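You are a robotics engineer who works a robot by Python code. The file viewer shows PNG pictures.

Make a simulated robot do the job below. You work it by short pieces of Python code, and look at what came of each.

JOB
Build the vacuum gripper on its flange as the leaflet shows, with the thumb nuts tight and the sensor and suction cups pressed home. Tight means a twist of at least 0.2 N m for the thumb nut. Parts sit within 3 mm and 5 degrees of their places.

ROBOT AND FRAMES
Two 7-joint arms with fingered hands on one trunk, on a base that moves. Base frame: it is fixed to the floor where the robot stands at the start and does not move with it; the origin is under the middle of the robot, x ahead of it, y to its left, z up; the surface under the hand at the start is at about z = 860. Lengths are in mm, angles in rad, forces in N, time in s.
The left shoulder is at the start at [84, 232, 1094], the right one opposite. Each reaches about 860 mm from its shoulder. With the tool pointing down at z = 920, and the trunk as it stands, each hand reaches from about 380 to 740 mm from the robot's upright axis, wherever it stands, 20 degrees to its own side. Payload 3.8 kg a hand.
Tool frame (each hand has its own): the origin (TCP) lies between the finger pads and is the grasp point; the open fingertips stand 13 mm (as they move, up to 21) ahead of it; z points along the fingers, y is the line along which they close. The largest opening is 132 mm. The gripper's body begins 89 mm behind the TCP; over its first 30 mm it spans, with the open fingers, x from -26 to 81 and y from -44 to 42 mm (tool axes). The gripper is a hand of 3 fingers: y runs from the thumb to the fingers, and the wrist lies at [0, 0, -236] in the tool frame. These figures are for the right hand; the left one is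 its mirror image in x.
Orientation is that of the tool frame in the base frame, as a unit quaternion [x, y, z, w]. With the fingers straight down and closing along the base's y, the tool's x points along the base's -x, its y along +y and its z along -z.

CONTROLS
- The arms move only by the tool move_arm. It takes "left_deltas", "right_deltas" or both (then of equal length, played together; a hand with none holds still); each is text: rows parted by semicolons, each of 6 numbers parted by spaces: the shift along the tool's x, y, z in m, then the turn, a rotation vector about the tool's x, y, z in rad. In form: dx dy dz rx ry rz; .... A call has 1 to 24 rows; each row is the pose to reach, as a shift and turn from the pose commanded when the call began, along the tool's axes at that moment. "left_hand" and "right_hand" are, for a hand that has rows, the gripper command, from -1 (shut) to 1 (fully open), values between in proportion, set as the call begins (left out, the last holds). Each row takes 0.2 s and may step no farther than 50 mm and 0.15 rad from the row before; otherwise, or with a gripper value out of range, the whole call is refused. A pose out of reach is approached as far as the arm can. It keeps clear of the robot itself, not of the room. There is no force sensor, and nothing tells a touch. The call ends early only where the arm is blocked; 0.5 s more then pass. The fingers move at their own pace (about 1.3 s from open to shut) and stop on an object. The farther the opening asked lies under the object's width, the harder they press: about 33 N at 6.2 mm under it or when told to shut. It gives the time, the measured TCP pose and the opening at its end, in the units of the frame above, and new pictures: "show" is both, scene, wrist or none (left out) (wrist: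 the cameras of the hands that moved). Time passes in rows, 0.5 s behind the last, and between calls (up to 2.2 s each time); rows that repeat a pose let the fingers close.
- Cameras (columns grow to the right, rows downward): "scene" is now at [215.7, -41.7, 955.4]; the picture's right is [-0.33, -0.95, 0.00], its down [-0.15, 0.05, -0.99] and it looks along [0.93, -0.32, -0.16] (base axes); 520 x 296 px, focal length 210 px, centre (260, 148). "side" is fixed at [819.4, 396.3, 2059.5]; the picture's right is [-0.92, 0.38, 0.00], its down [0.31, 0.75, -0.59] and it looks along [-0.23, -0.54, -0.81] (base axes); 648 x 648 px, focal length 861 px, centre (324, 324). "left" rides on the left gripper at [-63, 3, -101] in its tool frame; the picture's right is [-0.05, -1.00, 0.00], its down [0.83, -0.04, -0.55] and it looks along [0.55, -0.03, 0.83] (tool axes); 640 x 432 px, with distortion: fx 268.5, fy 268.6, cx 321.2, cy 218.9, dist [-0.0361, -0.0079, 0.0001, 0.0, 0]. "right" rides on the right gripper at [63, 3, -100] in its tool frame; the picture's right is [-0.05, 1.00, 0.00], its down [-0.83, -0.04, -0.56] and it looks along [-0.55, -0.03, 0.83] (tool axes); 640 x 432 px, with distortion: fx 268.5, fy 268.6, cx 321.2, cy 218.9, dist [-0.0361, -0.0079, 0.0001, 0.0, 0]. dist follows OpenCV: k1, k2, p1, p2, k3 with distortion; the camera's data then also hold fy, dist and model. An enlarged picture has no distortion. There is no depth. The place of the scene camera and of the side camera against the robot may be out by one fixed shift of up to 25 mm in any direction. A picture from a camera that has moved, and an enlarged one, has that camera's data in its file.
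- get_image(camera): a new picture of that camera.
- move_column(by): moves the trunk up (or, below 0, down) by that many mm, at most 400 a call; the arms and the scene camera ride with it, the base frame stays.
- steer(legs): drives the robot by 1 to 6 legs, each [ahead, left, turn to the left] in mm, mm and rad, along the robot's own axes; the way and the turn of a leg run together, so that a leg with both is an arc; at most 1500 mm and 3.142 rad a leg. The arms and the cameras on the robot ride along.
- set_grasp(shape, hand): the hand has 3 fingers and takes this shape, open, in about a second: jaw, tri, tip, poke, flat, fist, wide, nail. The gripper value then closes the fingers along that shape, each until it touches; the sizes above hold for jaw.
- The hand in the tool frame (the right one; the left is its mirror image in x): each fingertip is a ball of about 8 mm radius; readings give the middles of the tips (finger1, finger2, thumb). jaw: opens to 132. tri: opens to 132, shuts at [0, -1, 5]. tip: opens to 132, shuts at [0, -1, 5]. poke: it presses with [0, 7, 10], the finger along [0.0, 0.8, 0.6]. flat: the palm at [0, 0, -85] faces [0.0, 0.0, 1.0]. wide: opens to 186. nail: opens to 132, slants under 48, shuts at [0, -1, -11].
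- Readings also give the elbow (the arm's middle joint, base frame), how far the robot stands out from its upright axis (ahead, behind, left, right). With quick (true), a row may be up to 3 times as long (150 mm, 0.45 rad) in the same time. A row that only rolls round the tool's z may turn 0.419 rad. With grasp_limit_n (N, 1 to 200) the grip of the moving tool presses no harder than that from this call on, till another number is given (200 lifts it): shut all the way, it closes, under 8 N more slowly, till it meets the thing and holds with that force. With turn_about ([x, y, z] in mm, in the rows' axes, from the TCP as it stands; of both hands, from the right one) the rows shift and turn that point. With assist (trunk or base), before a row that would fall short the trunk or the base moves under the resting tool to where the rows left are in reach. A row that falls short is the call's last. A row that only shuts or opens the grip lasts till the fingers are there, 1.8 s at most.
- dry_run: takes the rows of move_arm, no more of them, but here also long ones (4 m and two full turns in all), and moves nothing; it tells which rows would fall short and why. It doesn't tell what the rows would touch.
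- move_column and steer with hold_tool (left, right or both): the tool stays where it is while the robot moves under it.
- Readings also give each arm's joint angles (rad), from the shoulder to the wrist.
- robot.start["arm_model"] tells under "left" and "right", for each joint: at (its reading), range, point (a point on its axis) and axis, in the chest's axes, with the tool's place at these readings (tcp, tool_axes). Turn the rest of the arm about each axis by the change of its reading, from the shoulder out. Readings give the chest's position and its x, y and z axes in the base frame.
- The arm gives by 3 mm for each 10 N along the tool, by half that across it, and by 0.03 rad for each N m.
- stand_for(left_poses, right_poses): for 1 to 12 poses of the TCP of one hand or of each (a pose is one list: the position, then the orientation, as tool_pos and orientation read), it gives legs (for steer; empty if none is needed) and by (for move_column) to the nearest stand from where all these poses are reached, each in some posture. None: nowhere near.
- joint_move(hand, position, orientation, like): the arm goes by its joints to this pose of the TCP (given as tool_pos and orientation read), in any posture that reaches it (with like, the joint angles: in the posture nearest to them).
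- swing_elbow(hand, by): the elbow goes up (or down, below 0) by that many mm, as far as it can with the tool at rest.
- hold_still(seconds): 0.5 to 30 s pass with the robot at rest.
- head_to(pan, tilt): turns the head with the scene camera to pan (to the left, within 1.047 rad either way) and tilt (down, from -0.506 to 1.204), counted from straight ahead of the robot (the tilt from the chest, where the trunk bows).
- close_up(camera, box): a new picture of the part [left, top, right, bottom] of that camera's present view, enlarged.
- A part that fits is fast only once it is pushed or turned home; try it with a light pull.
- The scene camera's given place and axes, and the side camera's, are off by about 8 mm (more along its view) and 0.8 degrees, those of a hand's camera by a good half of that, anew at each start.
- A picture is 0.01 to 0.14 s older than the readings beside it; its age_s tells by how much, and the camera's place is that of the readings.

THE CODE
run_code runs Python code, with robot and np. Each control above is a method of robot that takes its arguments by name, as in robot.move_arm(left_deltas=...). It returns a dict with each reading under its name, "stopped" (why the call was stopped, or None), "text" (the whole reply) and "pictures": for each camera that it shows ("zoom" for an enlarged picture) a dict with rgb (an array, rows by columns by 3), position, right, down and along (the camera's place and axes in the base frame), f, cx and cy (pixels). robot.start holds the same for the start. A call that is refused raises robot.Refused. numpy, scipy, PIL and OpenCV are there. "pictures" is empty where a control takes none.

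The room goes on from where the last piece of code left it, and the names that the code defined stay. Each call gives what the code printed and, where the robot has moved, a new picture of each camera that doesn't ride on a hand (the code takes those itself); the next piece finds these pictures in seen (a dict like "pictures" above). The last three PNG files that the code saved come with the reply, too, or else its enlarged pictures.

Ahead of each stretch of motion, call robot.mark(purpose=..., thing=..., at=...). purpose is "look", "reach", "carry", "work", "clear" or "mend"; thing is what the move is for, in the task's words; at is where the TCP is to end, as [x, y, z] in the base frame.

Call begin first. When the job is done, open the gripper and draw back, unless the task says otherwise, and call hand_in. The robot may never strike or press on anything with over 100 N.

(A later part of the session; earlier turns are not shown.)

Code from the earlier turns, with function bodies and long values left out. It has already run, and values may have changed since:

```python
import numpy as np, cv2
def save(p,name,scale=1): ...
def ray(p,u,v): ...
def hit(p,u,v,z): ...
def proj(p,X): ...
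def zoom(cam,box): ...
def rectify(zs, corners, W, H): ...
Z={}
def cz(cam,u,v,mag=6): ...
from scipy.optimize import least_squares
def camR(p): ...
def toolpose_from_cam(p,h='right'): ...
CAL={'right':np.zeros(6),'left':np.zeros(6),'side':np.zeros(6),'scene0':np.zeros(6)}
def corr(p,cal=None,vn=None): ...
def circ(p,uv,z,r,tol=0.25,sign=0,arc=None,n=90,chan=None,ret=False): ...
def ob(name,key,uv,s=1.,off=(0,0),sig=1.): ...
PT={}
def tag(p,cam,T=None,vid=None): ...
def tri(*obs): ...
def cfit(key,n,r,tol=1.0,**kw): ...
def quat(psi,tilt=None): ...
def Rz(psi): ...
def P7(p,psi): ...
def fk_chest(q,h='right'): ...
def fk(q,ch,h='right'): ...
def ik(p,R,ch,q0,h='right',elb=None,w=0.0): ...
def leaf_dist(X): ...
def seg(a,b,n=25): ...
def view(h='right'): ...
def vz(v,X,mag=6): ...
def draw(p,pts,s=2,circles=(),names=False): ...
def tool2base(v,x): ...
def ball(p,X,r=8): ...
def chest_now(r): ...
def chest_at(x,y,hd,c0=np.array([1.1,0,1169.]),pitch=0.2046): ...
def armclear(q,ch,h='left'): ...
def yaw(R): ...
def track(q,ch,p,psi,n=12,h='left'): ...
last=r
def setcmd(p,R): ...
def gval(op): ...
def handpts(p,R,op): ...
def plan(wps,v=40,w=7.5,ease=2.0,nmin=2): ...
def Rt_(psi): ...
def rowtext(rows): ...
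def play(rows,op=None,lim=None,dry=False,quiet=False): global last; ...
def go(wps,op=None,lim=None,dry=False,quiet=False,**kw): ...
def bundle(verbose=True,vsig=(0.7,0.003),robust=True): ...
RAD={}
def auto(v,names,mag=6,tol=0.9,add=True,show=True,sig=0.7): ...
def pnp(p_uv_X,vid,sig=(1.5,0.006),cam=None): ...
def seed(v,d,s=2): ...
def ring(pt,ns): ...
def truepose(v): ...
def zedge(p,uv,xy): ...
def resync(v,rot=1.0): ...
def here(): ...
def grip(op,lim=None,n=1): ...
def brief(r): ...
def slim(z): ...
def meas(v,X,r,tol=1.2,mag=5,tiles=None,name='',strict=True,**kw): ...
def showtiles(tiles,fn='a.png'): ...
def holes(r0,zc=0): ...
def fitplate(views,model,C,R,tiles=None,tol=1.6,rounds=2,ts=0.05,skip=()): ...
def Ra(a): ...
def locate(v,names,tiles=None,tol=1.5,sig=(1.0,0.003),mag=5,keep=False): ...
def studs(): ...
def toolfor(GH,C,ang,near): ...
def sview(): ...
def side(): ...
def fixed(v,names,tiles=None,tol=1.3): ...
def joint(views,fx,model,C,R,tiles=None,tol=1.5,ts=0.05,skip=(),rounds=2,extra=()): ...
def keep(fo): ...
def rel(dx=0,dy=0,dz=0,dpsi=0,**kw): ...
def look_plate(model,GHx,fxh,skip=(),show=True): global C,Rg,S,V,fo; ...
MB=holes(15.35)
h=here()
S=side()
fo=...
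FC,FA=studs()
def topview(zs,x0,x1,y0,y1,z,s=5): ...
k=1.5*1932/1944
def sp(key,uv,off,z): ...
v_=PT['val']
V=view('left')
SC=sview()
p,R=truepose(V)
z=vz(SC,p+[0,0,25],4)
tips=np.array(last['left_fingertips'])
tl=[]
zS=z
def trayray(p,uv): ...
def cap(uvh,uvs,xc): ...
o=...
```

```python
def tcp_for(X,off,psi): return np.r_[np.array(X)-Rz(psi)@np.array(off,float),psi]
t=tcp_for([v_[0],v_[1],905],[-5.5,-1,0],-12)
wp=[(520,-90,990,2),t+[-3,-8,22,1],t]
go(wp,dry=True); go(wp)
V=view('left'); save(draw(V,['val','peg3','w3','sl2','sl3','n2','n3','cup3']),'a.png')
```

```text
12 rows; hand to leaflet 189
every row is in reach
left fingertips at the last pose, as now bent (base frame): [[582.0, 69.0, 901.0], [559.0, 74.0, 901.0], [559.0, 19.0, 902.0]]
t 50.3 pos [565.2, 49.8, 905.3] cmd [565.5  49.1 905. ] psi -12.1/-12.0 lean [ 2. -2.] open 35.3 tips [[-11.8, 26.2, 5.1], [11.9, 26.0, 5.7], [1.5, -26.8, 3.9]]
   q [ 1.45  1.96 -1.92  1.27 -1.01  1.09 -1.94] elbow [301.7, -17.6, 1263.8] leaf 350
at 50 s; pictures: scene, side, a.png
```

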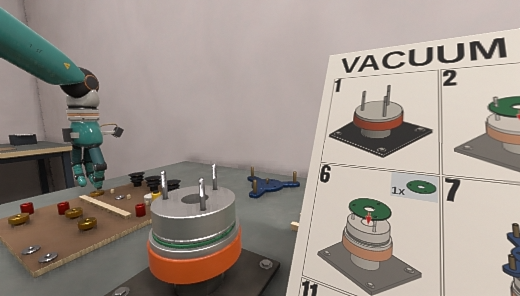

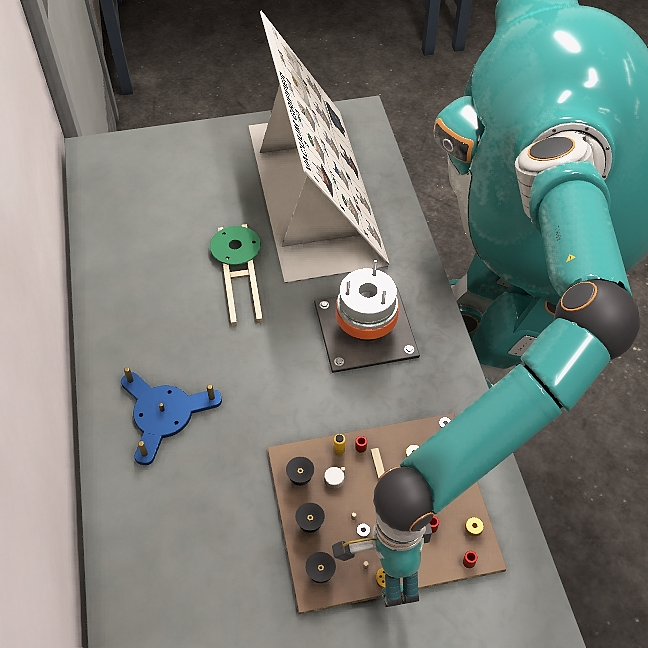

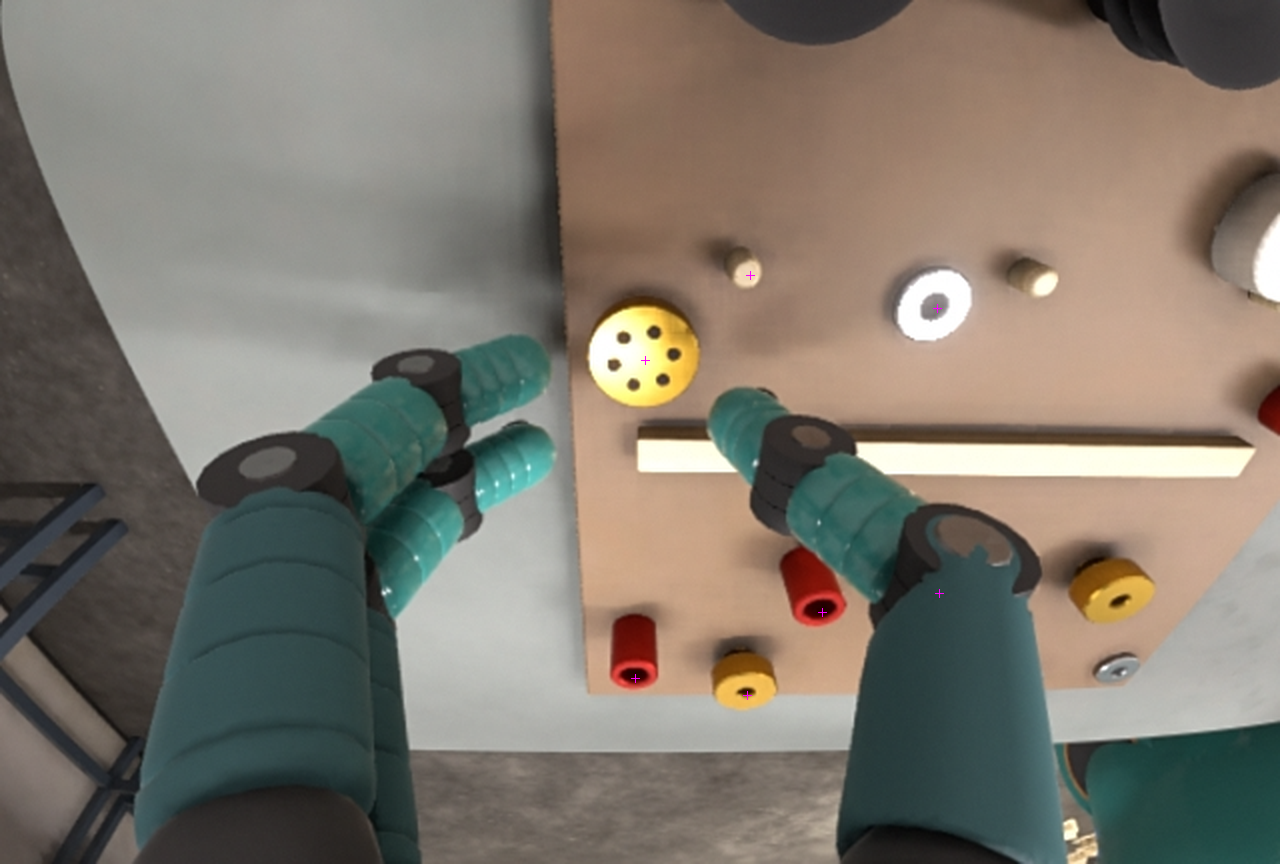

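```python
tl=[]; RAD['val']=14.35; locate(V,['val','w3','sl2','sl3','n3','n1','w1'],tl,keep=True); bundle(False)
print(PT['val'],PT['w3'],truepose(V)[0],CAL['left'][:3])
z=vz(V,PT['val'],6); v_=PT['val']
save(draw(z,[],2,[(v_,14.35),(np.r_[v_[:2],871.3],14.8,(0,255,255))]),'a.png')
z=vz(V,PT['w3'],6); w_=PT['w3']
save(draw(z,[],1.5,[(w_,9.35),(np.r_[w_[:2],871.3],9.85,(0,255,255))]),'b.png')
```

```text
located ['val', 'w3', 'sl2', 'sl3', 'n3', 'n1'] corr [-0.03 -0.39  0.81] [-1.08  0.02  0.33] rms 0.62 pos [567.5   49.25 903.48] psi -12.09 lean [ 1.35 -3.67]
[570.62  47.03 878.32] [570.9  -30.18 874.17] [567.35  49.43 903.18] [-2.98 -1.19 -2.53]
at 50 s; pictures: a.png, b.png
```

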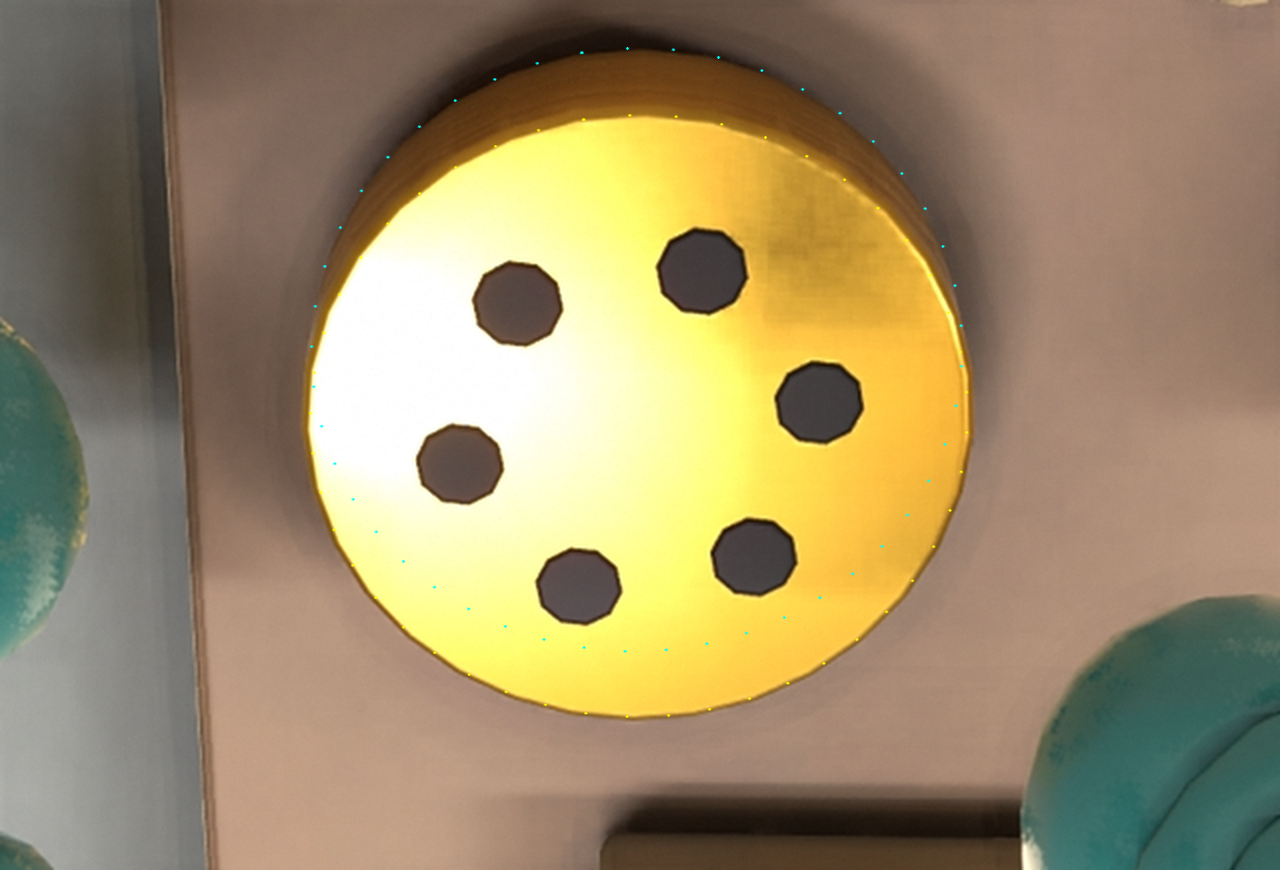

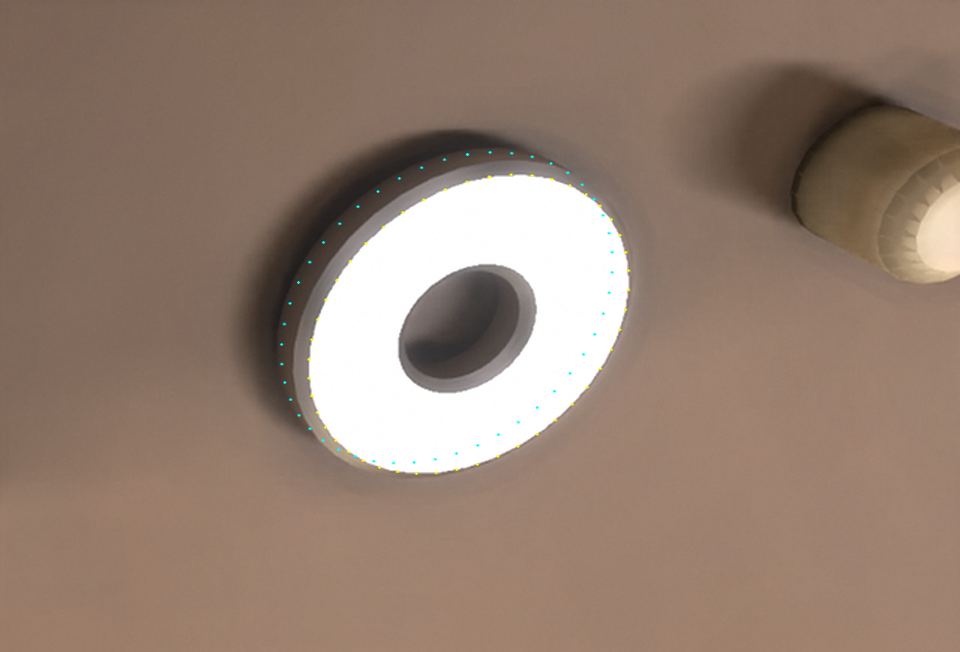

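```python
t=tcp_for([v_[0],v_[1],882.8],[-5.5,-0.5,0],-12); d=t[:3]-truepose(V)[0]; print(d)
h=here(); go([h+[d[0],d[1],-10,0],h+[d[0],d[1],d[2],0]],v=7)
V=view('left'); locate(V,['val','w3','sl2','sl3','n3']); p,R=truepose(V); print('disc in tool',R.T@(v_-p))
save(vz(V,v_,2.5),'a.png',1.6)
```

```text
[ -2.01  -0.77 -20.38]
t 51.6 pos [563.0, 47.0, 886.5] cmd [563.5  48.3 884.6] psi -12.1/-12.0 lean [ 2. -2.] open 35.3 tips [[-11.8, 26.2, 5.1], [11.9, 26.0, 5.7], [1.5, -26.8, 3.9]]
   q [ 1.41  1.94 -1.94  1.29 -0.98  1.03 -1.94] elbow [305.5, -17.9, 1260.4] leaf 350  
located ['val', 'w3', 'sl2', 'sl3', 'n3'] corr [ 0.83 -0.38 -0.77] [ 0.36 -0.21  0.03] rms 0.08 pos [564.69  47.04 884.25] psi -12.08 lean [ 0.87 -2.07]
disc in tool [-5.79  1.24  5.93]
at 52 s; pictures: scene, side, a.png
```

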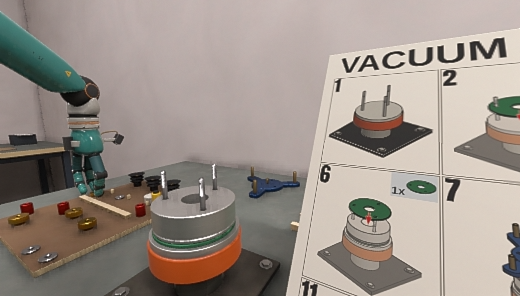

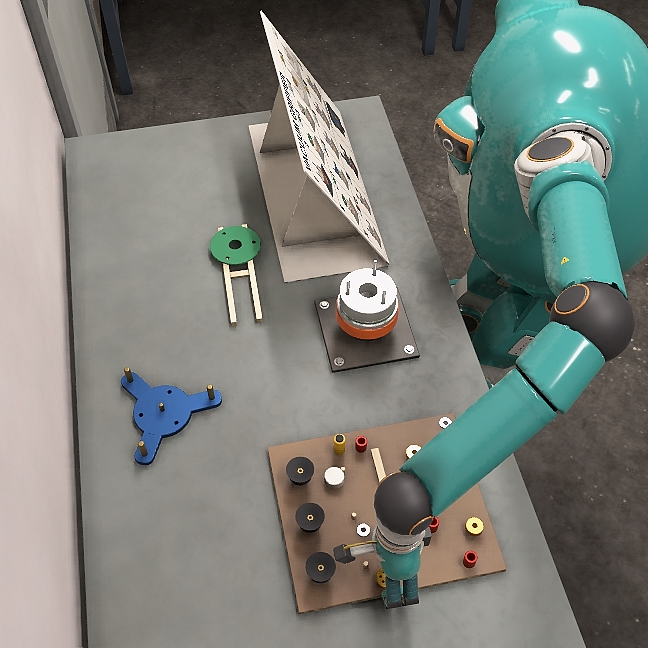

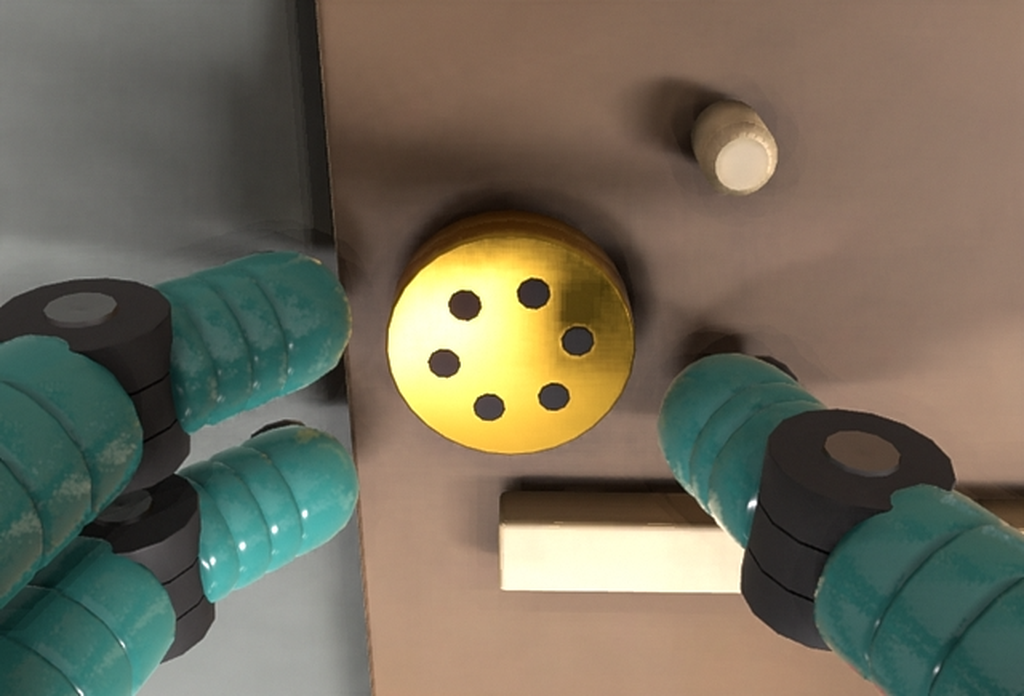

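```python
play([here()+[0.2,0.8,-1.9,0]])
grip(0,lim=8)
V=view('left'); locate(V,['w3','sl2','sl3','n3']); save(vz(V,v_,2.5),'a.png',1.4)
robot.mark(purpose='carry',thing='brass disc',at=[419,-362,984])
h=here(); play([h+[0,0,4,0],h+[0,-1,12,0],h+[0,-2,20,0]])
V=view('left'); locate(V,['w3','sl2','sl3','n3']); save(vz(V,v_+[0,0,20],2.5),'b.png',1.4)
SC=sview(); save(vz(SC,v_+[0,0,22],6),'c.png',2)
```

```text
t 52.2 pos [564.2, 49.4, 883.1] cmd [563.7  49.1 882.7] psi -12.1/-12.0 lean [ 2. -2.] open 35.3 tips [[-11.8, 26.2, 5.1], [11.9, 26.0, 5.7], [1.5, -26.8, 3.9]]
   q [ 1.41  1.93 -1.94  1.28 -0.98  1.03 -1.95] elbow [308.5, -20.0, 1258.1] leaf 350  
t 53.3 pos [564.2, 49.4, 883.3] cmd [563.7  49.1 882.7] psi -12.1/-12.0 lean [ 2. -2.] open 19.6 tips [[-11.8, 22.1, 5.5], [12.1, 13.4, 5.7], [-0.4, -20.2, 4.9]]
   q [ 1.41  1.94 -1.94  1.28 -0.98  1.03 -1.95] elbow [309.2, -19.0, 1261.2] leaf 350  
located ['w3', 'sl2', 'sl3', 'n3'] corr [ 1.75  0.29 -0.27] [0.75 1.16 0.65] rms 0.10 pos [565.25  48.31 883.  ] psi -12.06 lean [ 1.84 -1.89]
t 54.4 pos [565.1, 44.4, 902.3] cmd [563.7  47.1 902.7] psi -12.1/-12.0 lean [ 2. -2.] open 4.1 tips [[-11.7, 14.8, 5.0], [12.5, 4.6, 4.1], [0.2, -11.9, 4.5]]
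   q [ 1.43  1.97 -1.9   1.3  -1.02  1.09 -1.92] elbow [298.4, -17.8, 1264.6] leaf 350  
located ['w3', 'sl2', 'sl3', 'n3'] corr [ 0.04 -0.97 -0.02] [0.43 0.57 1.7 ] rms 0.10 pos [566.07  44.12 902.71] psi -12.07 lean [ 1.69 -1.31]
at 54 s; pictures: scene, side, a.png, b.png, c.png
```

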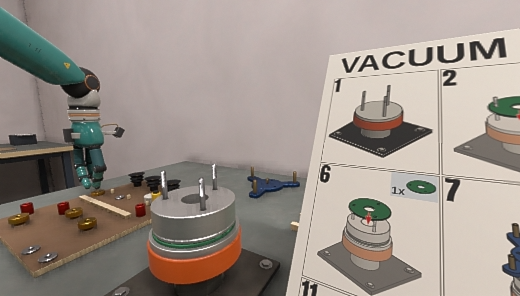

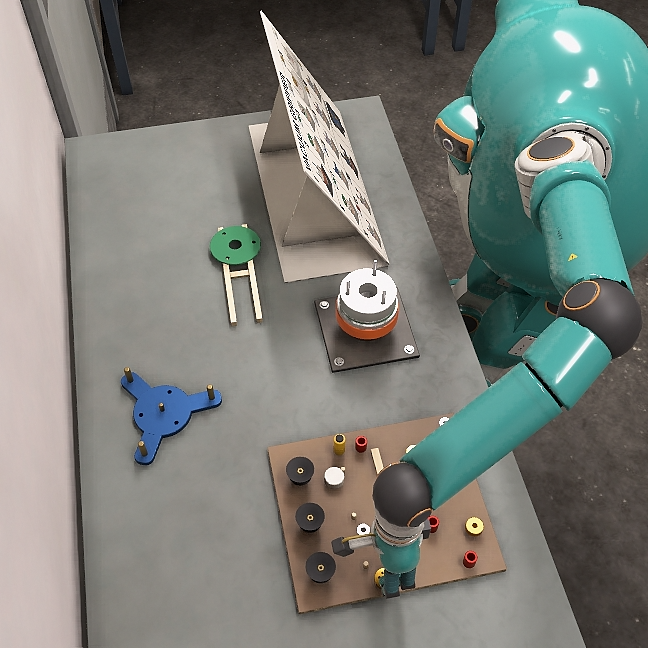

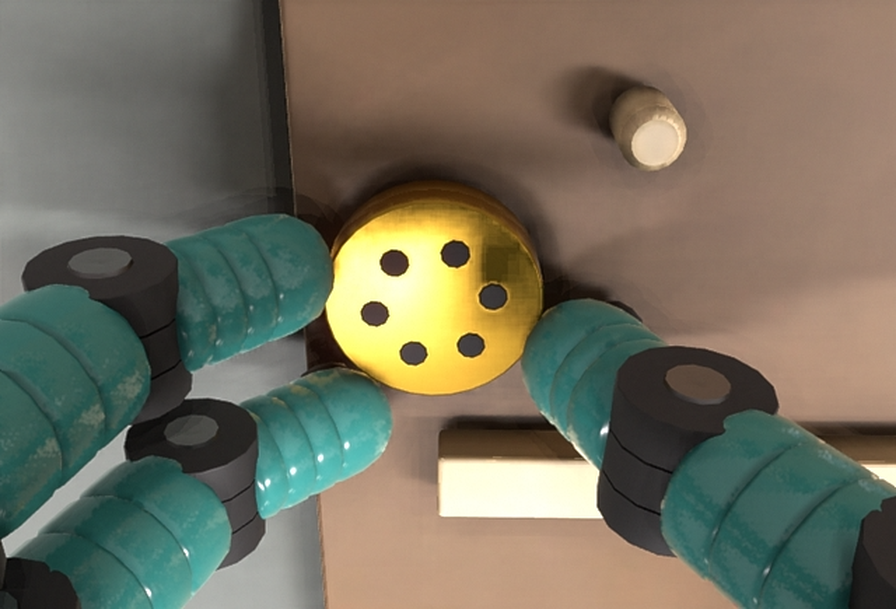

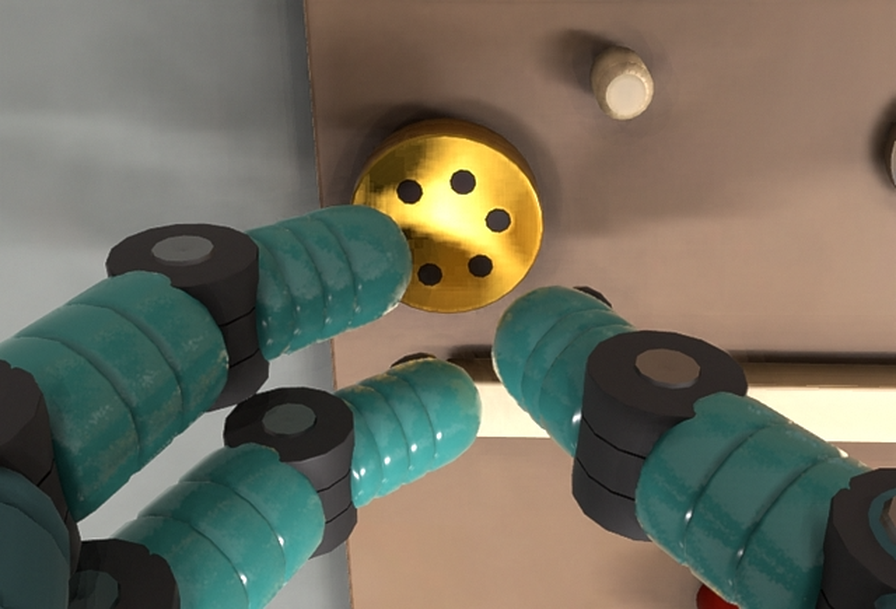

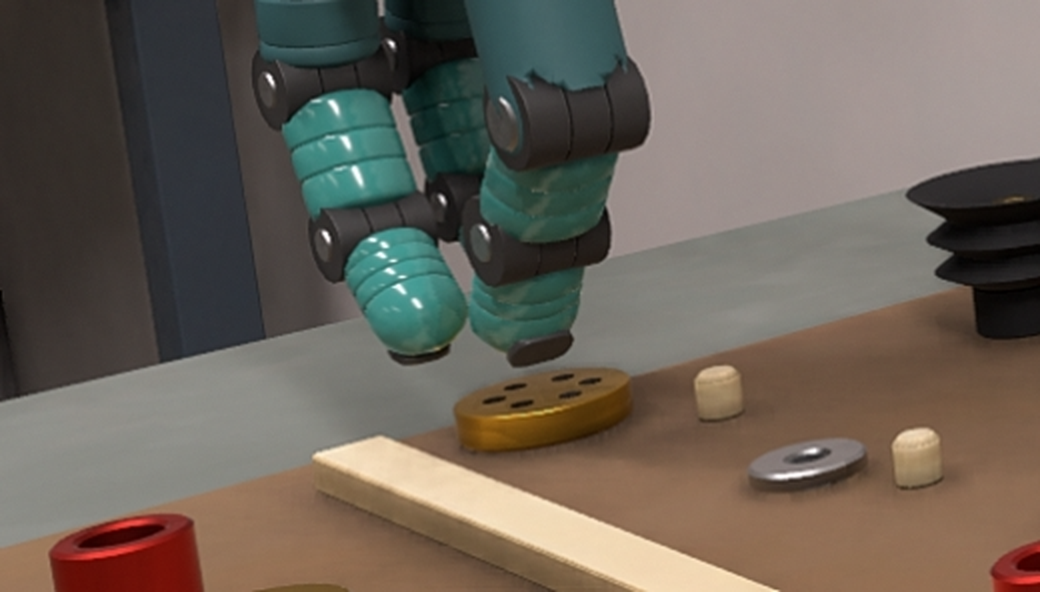

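```python
robot.mark(purpose='mend',thing='brass disc',at=[565,48,872])
last=robot.set_grasp(shape='nail',hand='left'); brief(last)
grip(40,lim=8)
V=view('left'); locate(V,['w3','sl2','sl3','n3']); save(V,'b.png',1.6)
p,R=truepose(V); SC=sview(); z=vz(SC,p+[0,0,10],5); tips=np.array(last['left_fingertips'])
save(draw(z,sum([list(ball(z,tool2base(V,t))[::3]) for t in tips],[]),2.4),'c.png')
```

```text
t 55.3 pos [565.2, 44.5, 902.1] cmd [563.7  47.1 902.7] psi -12.1/-12.0 lean [ 2. -2.] open 122.2 tips [[-12.1, 66.8, 7.8], [12.9, 65.8, 8.3], [0.3, -70.9, 6.1]]
   q [ 1.43  1.97 -1.9   1.3  -1.02  1.09 -1.92] elbow [296.8, -15.3, 1267.8] leaf 350  
t 58.1 pos [565.2, 44.5, 902.1] cmd [563.7  47.1 902.7] psi -12.1/-12.0 lean [ 2. -2.] open 40.5 tips [[-12.4, 27.8, -10.5], [11.1, 28.3, -10.8], [-0.3, -29.8, -12.3]]
   q [ 1.43  1.97 -1.9   1.3  -1.02  1.09 -1.92] elbow [296.8, -15.3, 1267.8] leaf 350  
located ['w3', 'sl2', 'sl3', 'n3'] corr [ 0.01 -0.96 -0.06] [0.3  0.82 1.81] rms 0.08 pos [566.13  44.21 902.48] psi -12.07 lean [ 1.29 -1.71]
at 58 s; pictures: scene, side, b.png, c.png
```

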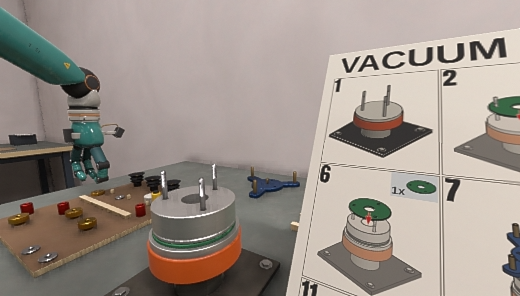

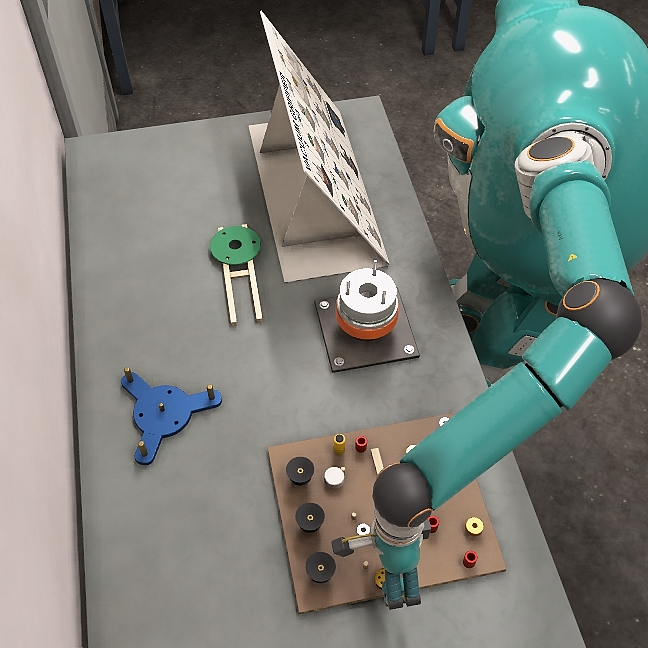

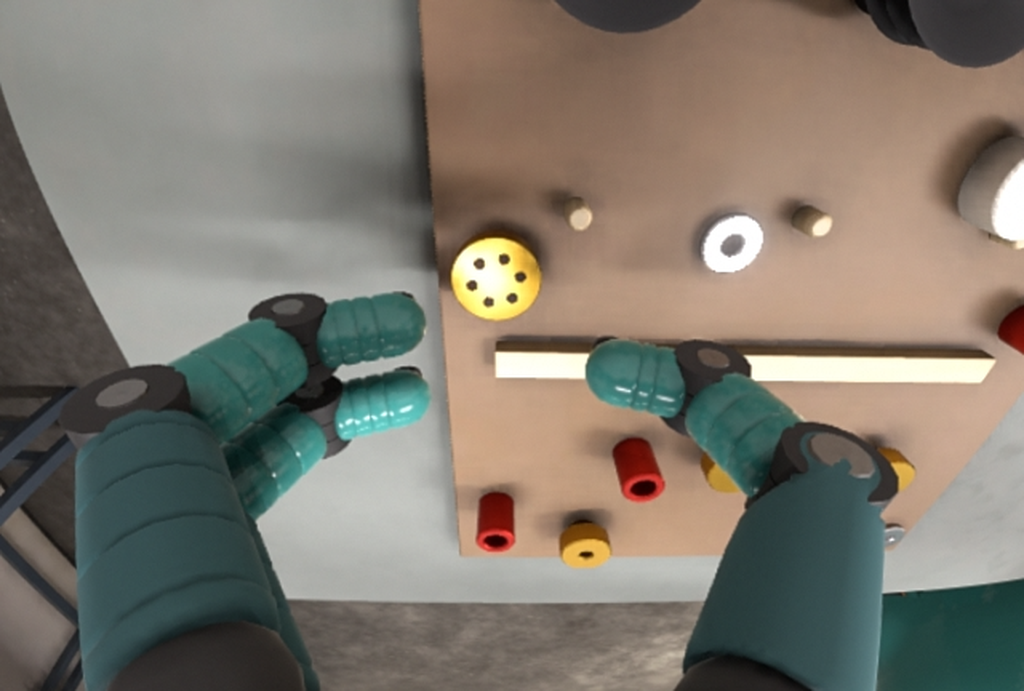

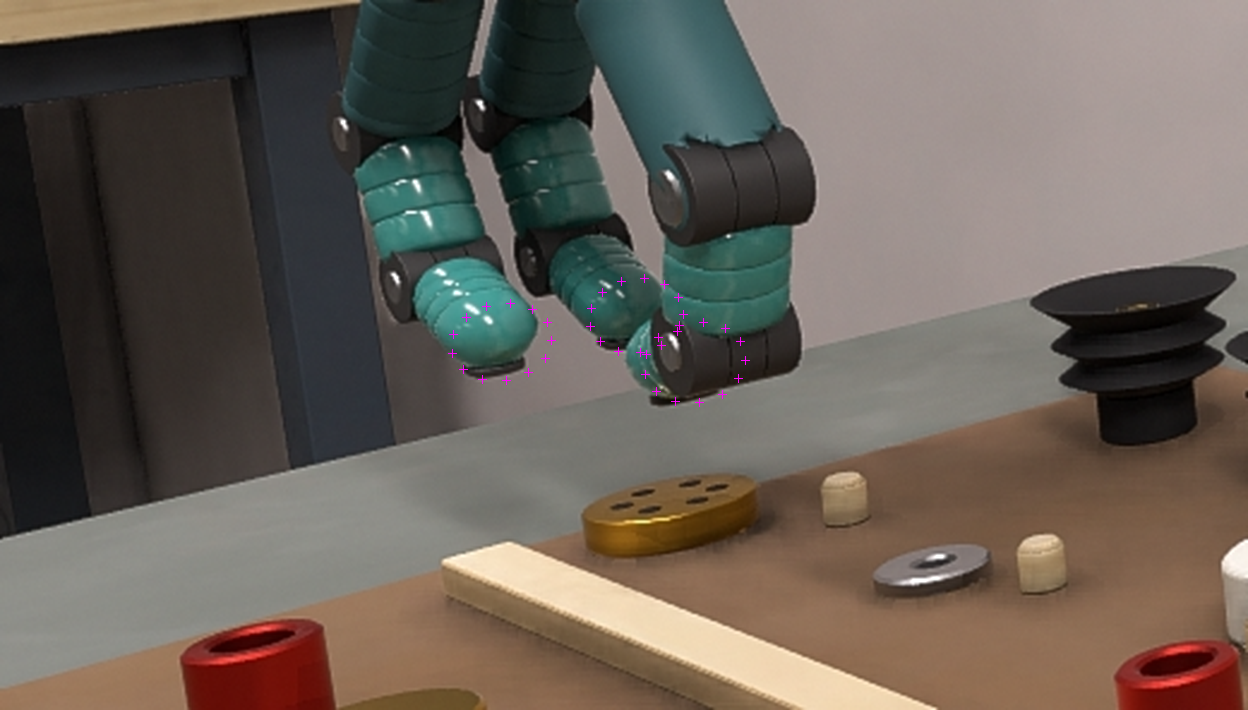

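```python
def intool(v,uv,z,s=1):
    o,d=ray(corr(v),*((np.array(uv)+0.5)/s-0.5)); P,R=truepose(v); o=R.T@(o-P); d=R.T@d; return o+d*(z-o[2])/d[2]
print('ball fronts',intool(V,(426,318),-13.5,1.6),intool(V,(430,394),-13.5,1.6),intool(V,(586,372),-13.5,1.6))
m=meas(V,v_,14.35,2.5); v2=m['C']; print(v2,m['r'])
print('tray edge',[R.T@(hit(corr(V),*((np.array(u)+.5)/1.6-.5),870.3)-v2) for u in ((438,260),(447,380))])
t=tcp_for([v2[0],v2[1],866.4],[-5.3,0.5,0],-12); d=t[:3]-truepose(V)[0]; print(d)
robot.mark(purpose='reach',thing='brass disc',at=[t[0],t[1],t[2]])
h=here(); go([h+[d[0],d[1],-20,0],h+[d[0],d[1],d[2]+0.6,0]],v=9,op=37)
V=view('left'); locate(V,['w3','sl2','sl3','n3']); p,R=truepose(V); print('disc in tool',R.T@(v2-p))
save(vz(V,v2,2.5),'a.png',1.6)
SC=sview(); save(vz(SC,v2+[0,0,8],6),'c.png',2)
```

```text
ball fronts [-12.83  20.95 -13.5 ] [ 10.81  21.4  -13.5 ] [  1.67 -20.01 -13.5 ]
[572.83  47.48 878.32] 14.316487868452572
tray edge [array([-3.49, 19.92,  8.  ]), array([46.92, 18.77,  7.92])]
[  1.42   3.89 -36.08]
t 59.6 pos [565.1, 48.4, 869.4] cmd [565.1  51.  867.2] psi -12.1/-12.0 lean [ 2. -2.] open 36.7 tips [[-11.4, 25.8, -10.0], [12.1, 26.3, -11.7], [0.3, -27.9, -11.8]]
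   q [ 1.36  1.9  -1.94  1.26 -0.94  0.99 -1.97] elbow [312.4, -22.2, 1257.1] leaf 350  
located ['w3', 'sl2', 'sl3', 'n3'] corr [0.34 0.55 0.46] [0.43 1.56 0.07] rms 0.08 pos [566.67  48.19 868.14] psi -12.14 lean [-0.23 -2.49]
disc in tool [ -6.18   0.58 -10.18]
at 60 s; pictures: scene, side, a.png, c.png
```

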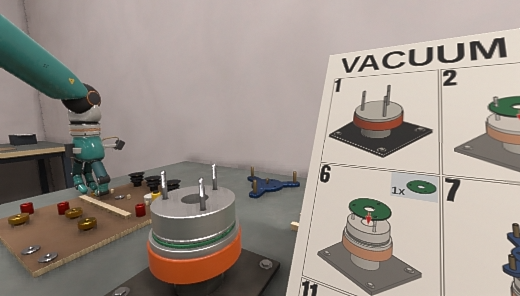

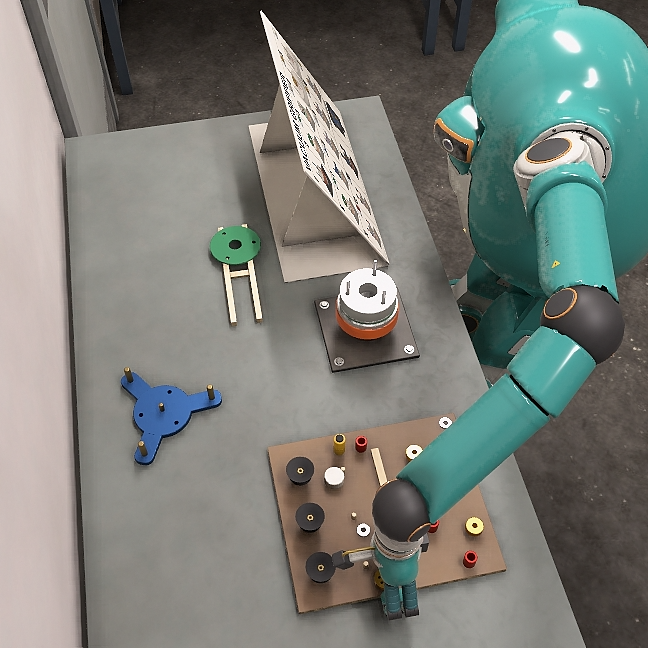

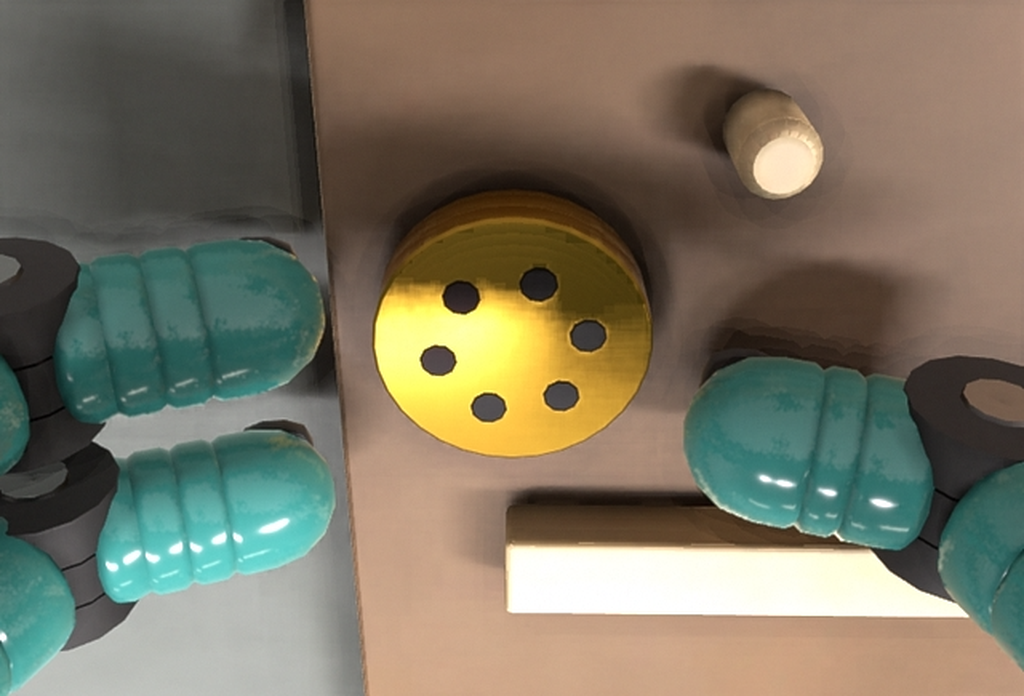

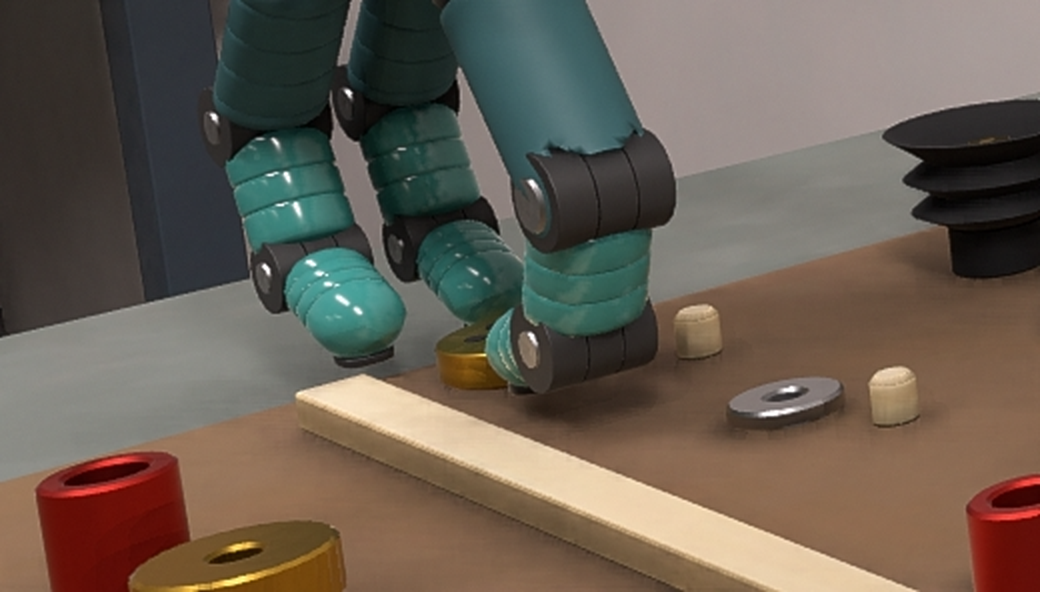

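```python
h=here(); play([h+[0.6,-0.8,-0.4,0]]*2,op=29.5)
V=view('left'); locate(V,['w3','sl2','sl3','n3']); p,R=truepose(V); print('disc in tool',R.T@(v2-p))
save(vz(V,v2,2.5),'a.png',1.4)
```

```text
t 60.5 pos [565.4, 48.3, 868.7] cmd [565.7  50.2 866.8] psi -12.1/-12.0 lean [ 2. -2.] open 32.2 tips [[-11.9, 22.1, -11.3], [11.8, 21.4, -12.2], [0.1, -23.0, -13.5]]
   q [ 1.36  1.9  -1.94  1.26 -0.94  0.99 -1.97] elbow [316.4, -23.0, 1254.6] leaf 350  
located ['w3', 'sl2', 'sl3', 'n3'] corr [-0.35  0.44 -0.01] [ 0.06  1.76 -0.05] rms 0.13 pos [567.62  47.82 867.38] psi -12.09 lean [ 1.05 -1.84]
disc in tool [ -5.18   0.74 -10.93]
at 60 s; pictures: scene, side, a.png
```

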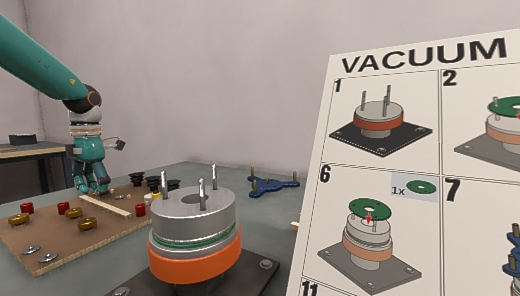

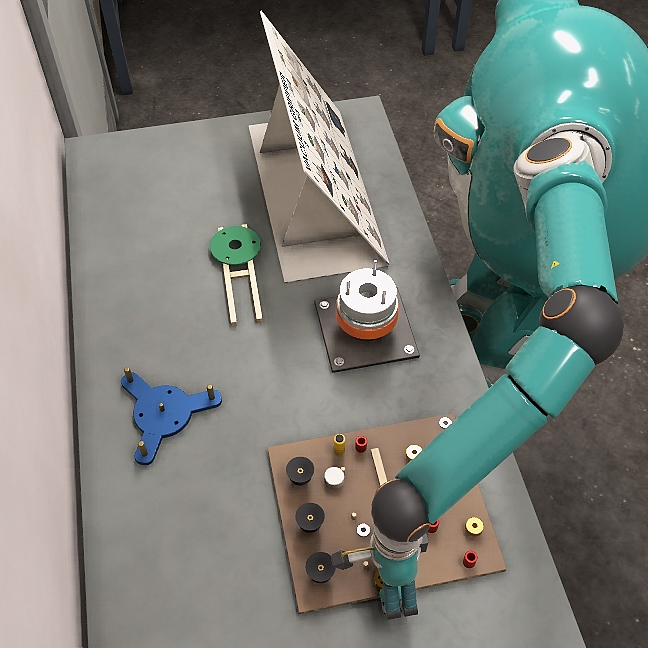

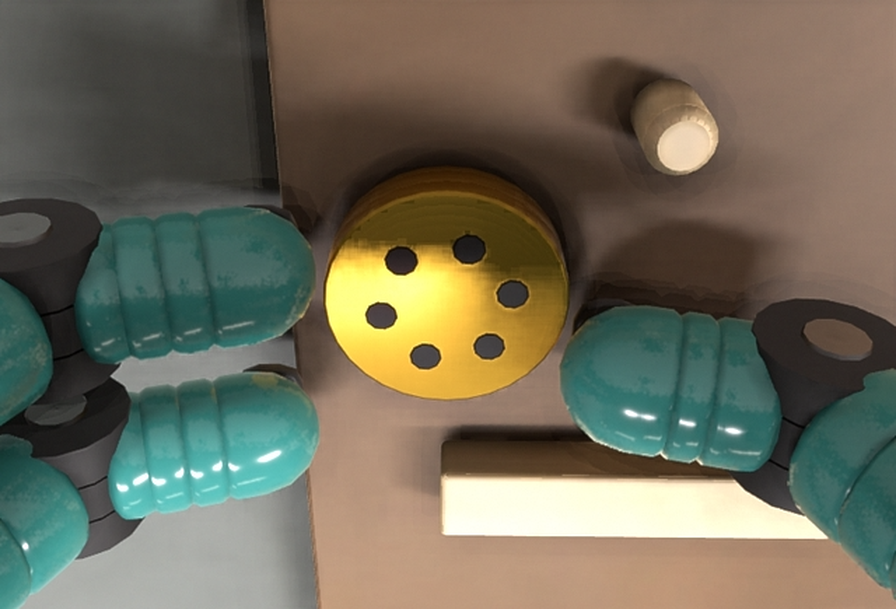

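```python
play([here()+[-0.2,-0.9,-2.8,0]])
grip(0,lim=6)
V=view('left'); locate(V,['w3','sl2','sl3','n3']); save(vz(V,v2,2.5),'a.png',1.4)
robot.mark(purpose='carry',thing='brass disc',at=[419,-362,968])
h=here(); play([h+[0,0,4,0],h+[0,-1,12,0],h+[0,-2,20,0]])
V=view('left'); locate(V,['w3','sl2','sl3','n3']); save(vz(V,v2+[0,0,20],2.5),'b.png',1.4)
SC=sview(); save(vz(SC,v2+[0,0,22],6),'c.png',2)
```

```text
t 61.2 pos [565.7, 46.5, 865.9] cmd [565.5  49.3 864. ] psi -12.1/-12.0 lean [ 4. -2.] open 30.2 tips [[-12.2, 22.8, -11.5], [12.7, 21.5, -11.3], [0.6, -23.2, -11.7]]
   q [ 1.35  1.9  -1.95  1.26 -0.93  0.98 -1.97] elbow [317.9, -24.9, 1252.6] leaf 350  
t 61.9 pos [565.3, 46.7, 865.9] cmd [565.5  49.3 864. ] psi -11.9/-12.0 lean [ 2. -2.] open 23.2 tips [[-12.3, 20.3, -11.3], [11.2, 15.5, -11.5], [0.2, -23.6, -12.3]]
   q [ 1.35  1.9  -1.95  1.26 -0.93  0.98 -1.97] elbow [317.9, -24.9, 1252.6] leaf 350  
located ['w3', 'sl2', 'sl3', 'n3'] corr [ 0.16 -1.18 -0.29] [ 0.47  0.63 -0.03] rms 0.14 pos [566.63  47.52 864.86] psi -12.08 lean [ 1.2  -1.21]
t 63.0 pos [565.1, 44.7, 884.7] cmd [565.5  47.3 884. ] psi -12.1/-12.0 lean [ 2. -2.] open 11.4 tips [[-11.6, 16.9, -10.8], [12.4, 4.6, -11.1], [-0.3, -17.6, -11.4]]
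   q [ 1.38  1.93 -1.91  1.29 -0.98  1.03 -1.94] elbow [310.2, -19.0, 1259.2] leaf 350  
located ['w3', 'sl2', 'sl3', 'n3'] corr [ 1.12  0.03 -0.58] [-0.48  0.6  -0.06] rms 0.11 pos [567.    44.52 883.38] psi -12.13 lean [ 1.34 -0.77]
at 63 s; pictures: scene, side, a.png, b.png, c.png
```

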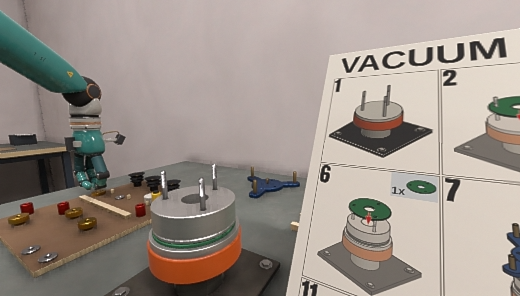

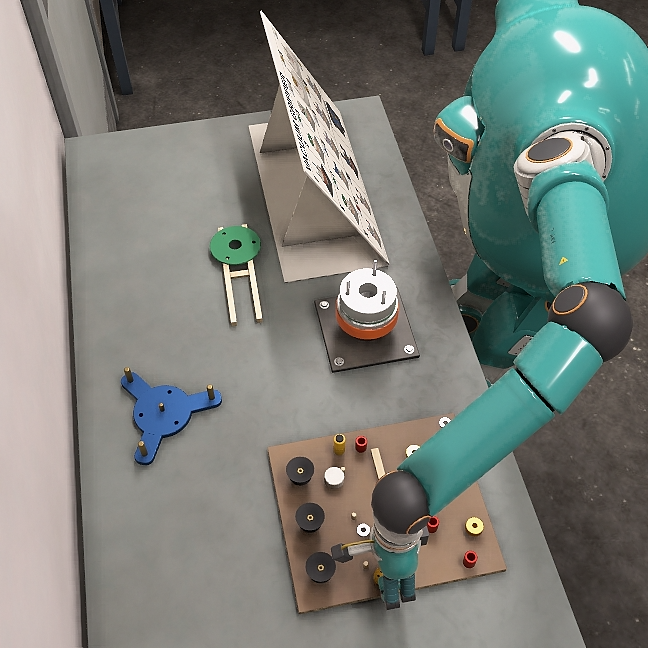

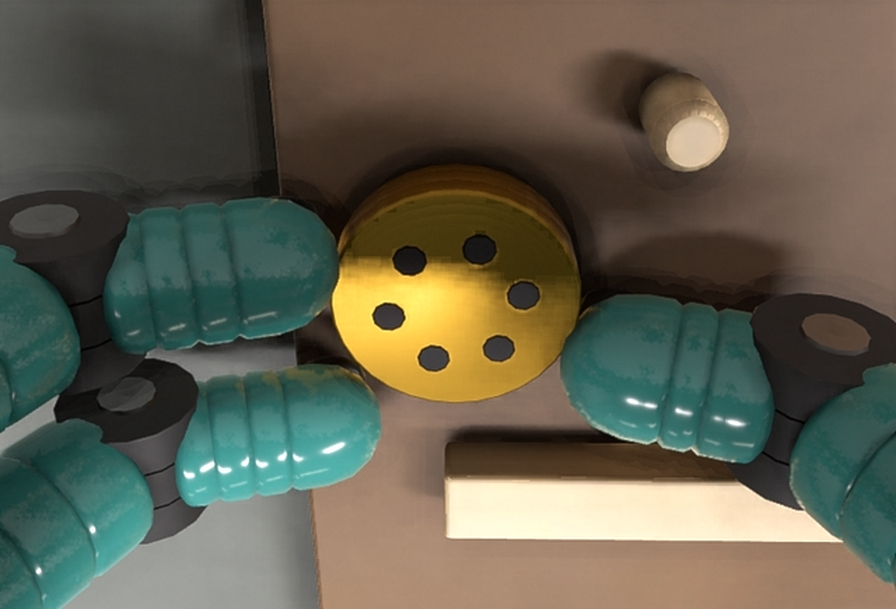

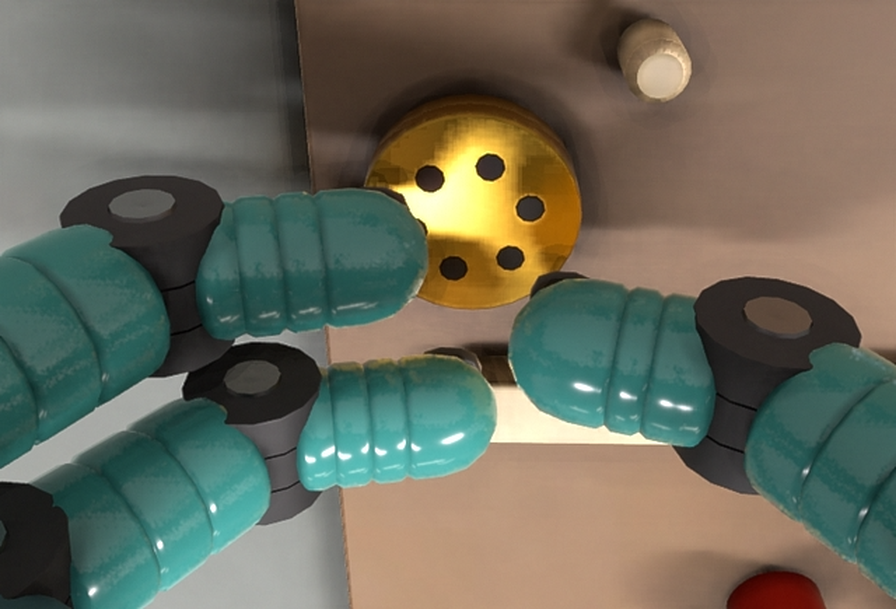

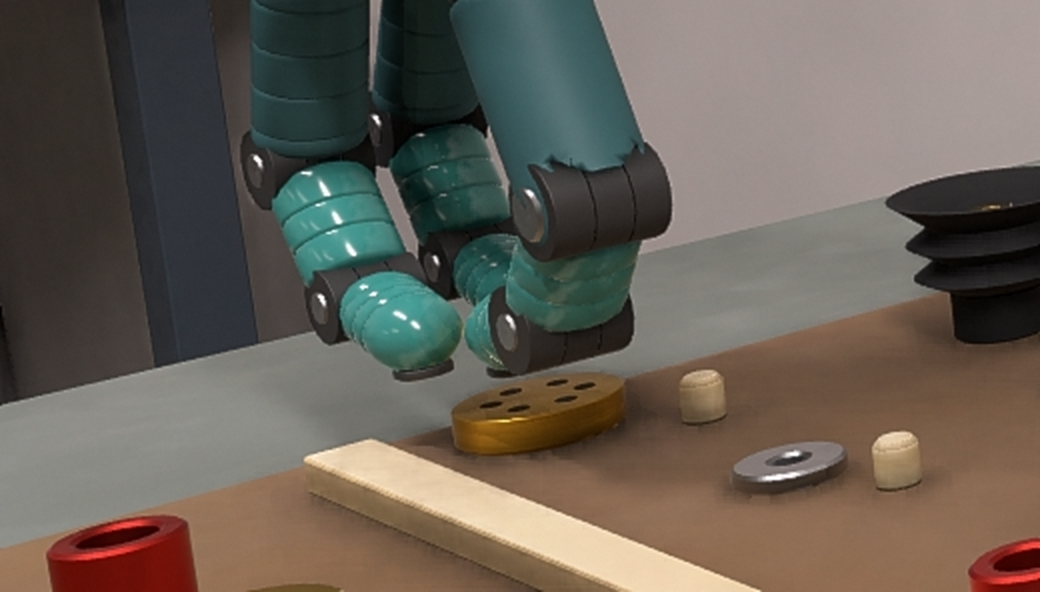

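```python
V=view('left'); locate(V,['w3','sl2','sl3','n3'])
m=meas(V,v2,14.35,4.5,strict=False,arc=[(-130,70)]); v3=m['C']; print(v3,m['r'],m['res'],'moved in tool axes',Rz(-12).T@(v3-v2))
save(draw(vz(V,v3,3),[v3,v2],1.5,[(v3,14.35)]),'a.png')
r=robot.dry_run(left_deltas='0 0 0 0 0 0'); print(r['text'])
```

```text
located ['w3', 'sl2', 'sl3', 'n3'] corr [ 1.12  0.04 -0.58] [-0.57  0.54  0.03] rms 0.10 pos [567.01  44.53 883.39] psi -12.12 lean [ 1.39 -0.87]
[573.26  45.04 878.32] 14.648672272914698 0.04736111560087064 moved in tool axes [-0.93 -2.3   0.  ]
every row is in reach
left fingertips at the last pose, as now bent (base frame): [[580.0, 56.0, 896.0], [554.0, 52.0, 896.0], [563.0, 33.0, 897.0]]
at 63 s; pictures: scene, side, a.png
```

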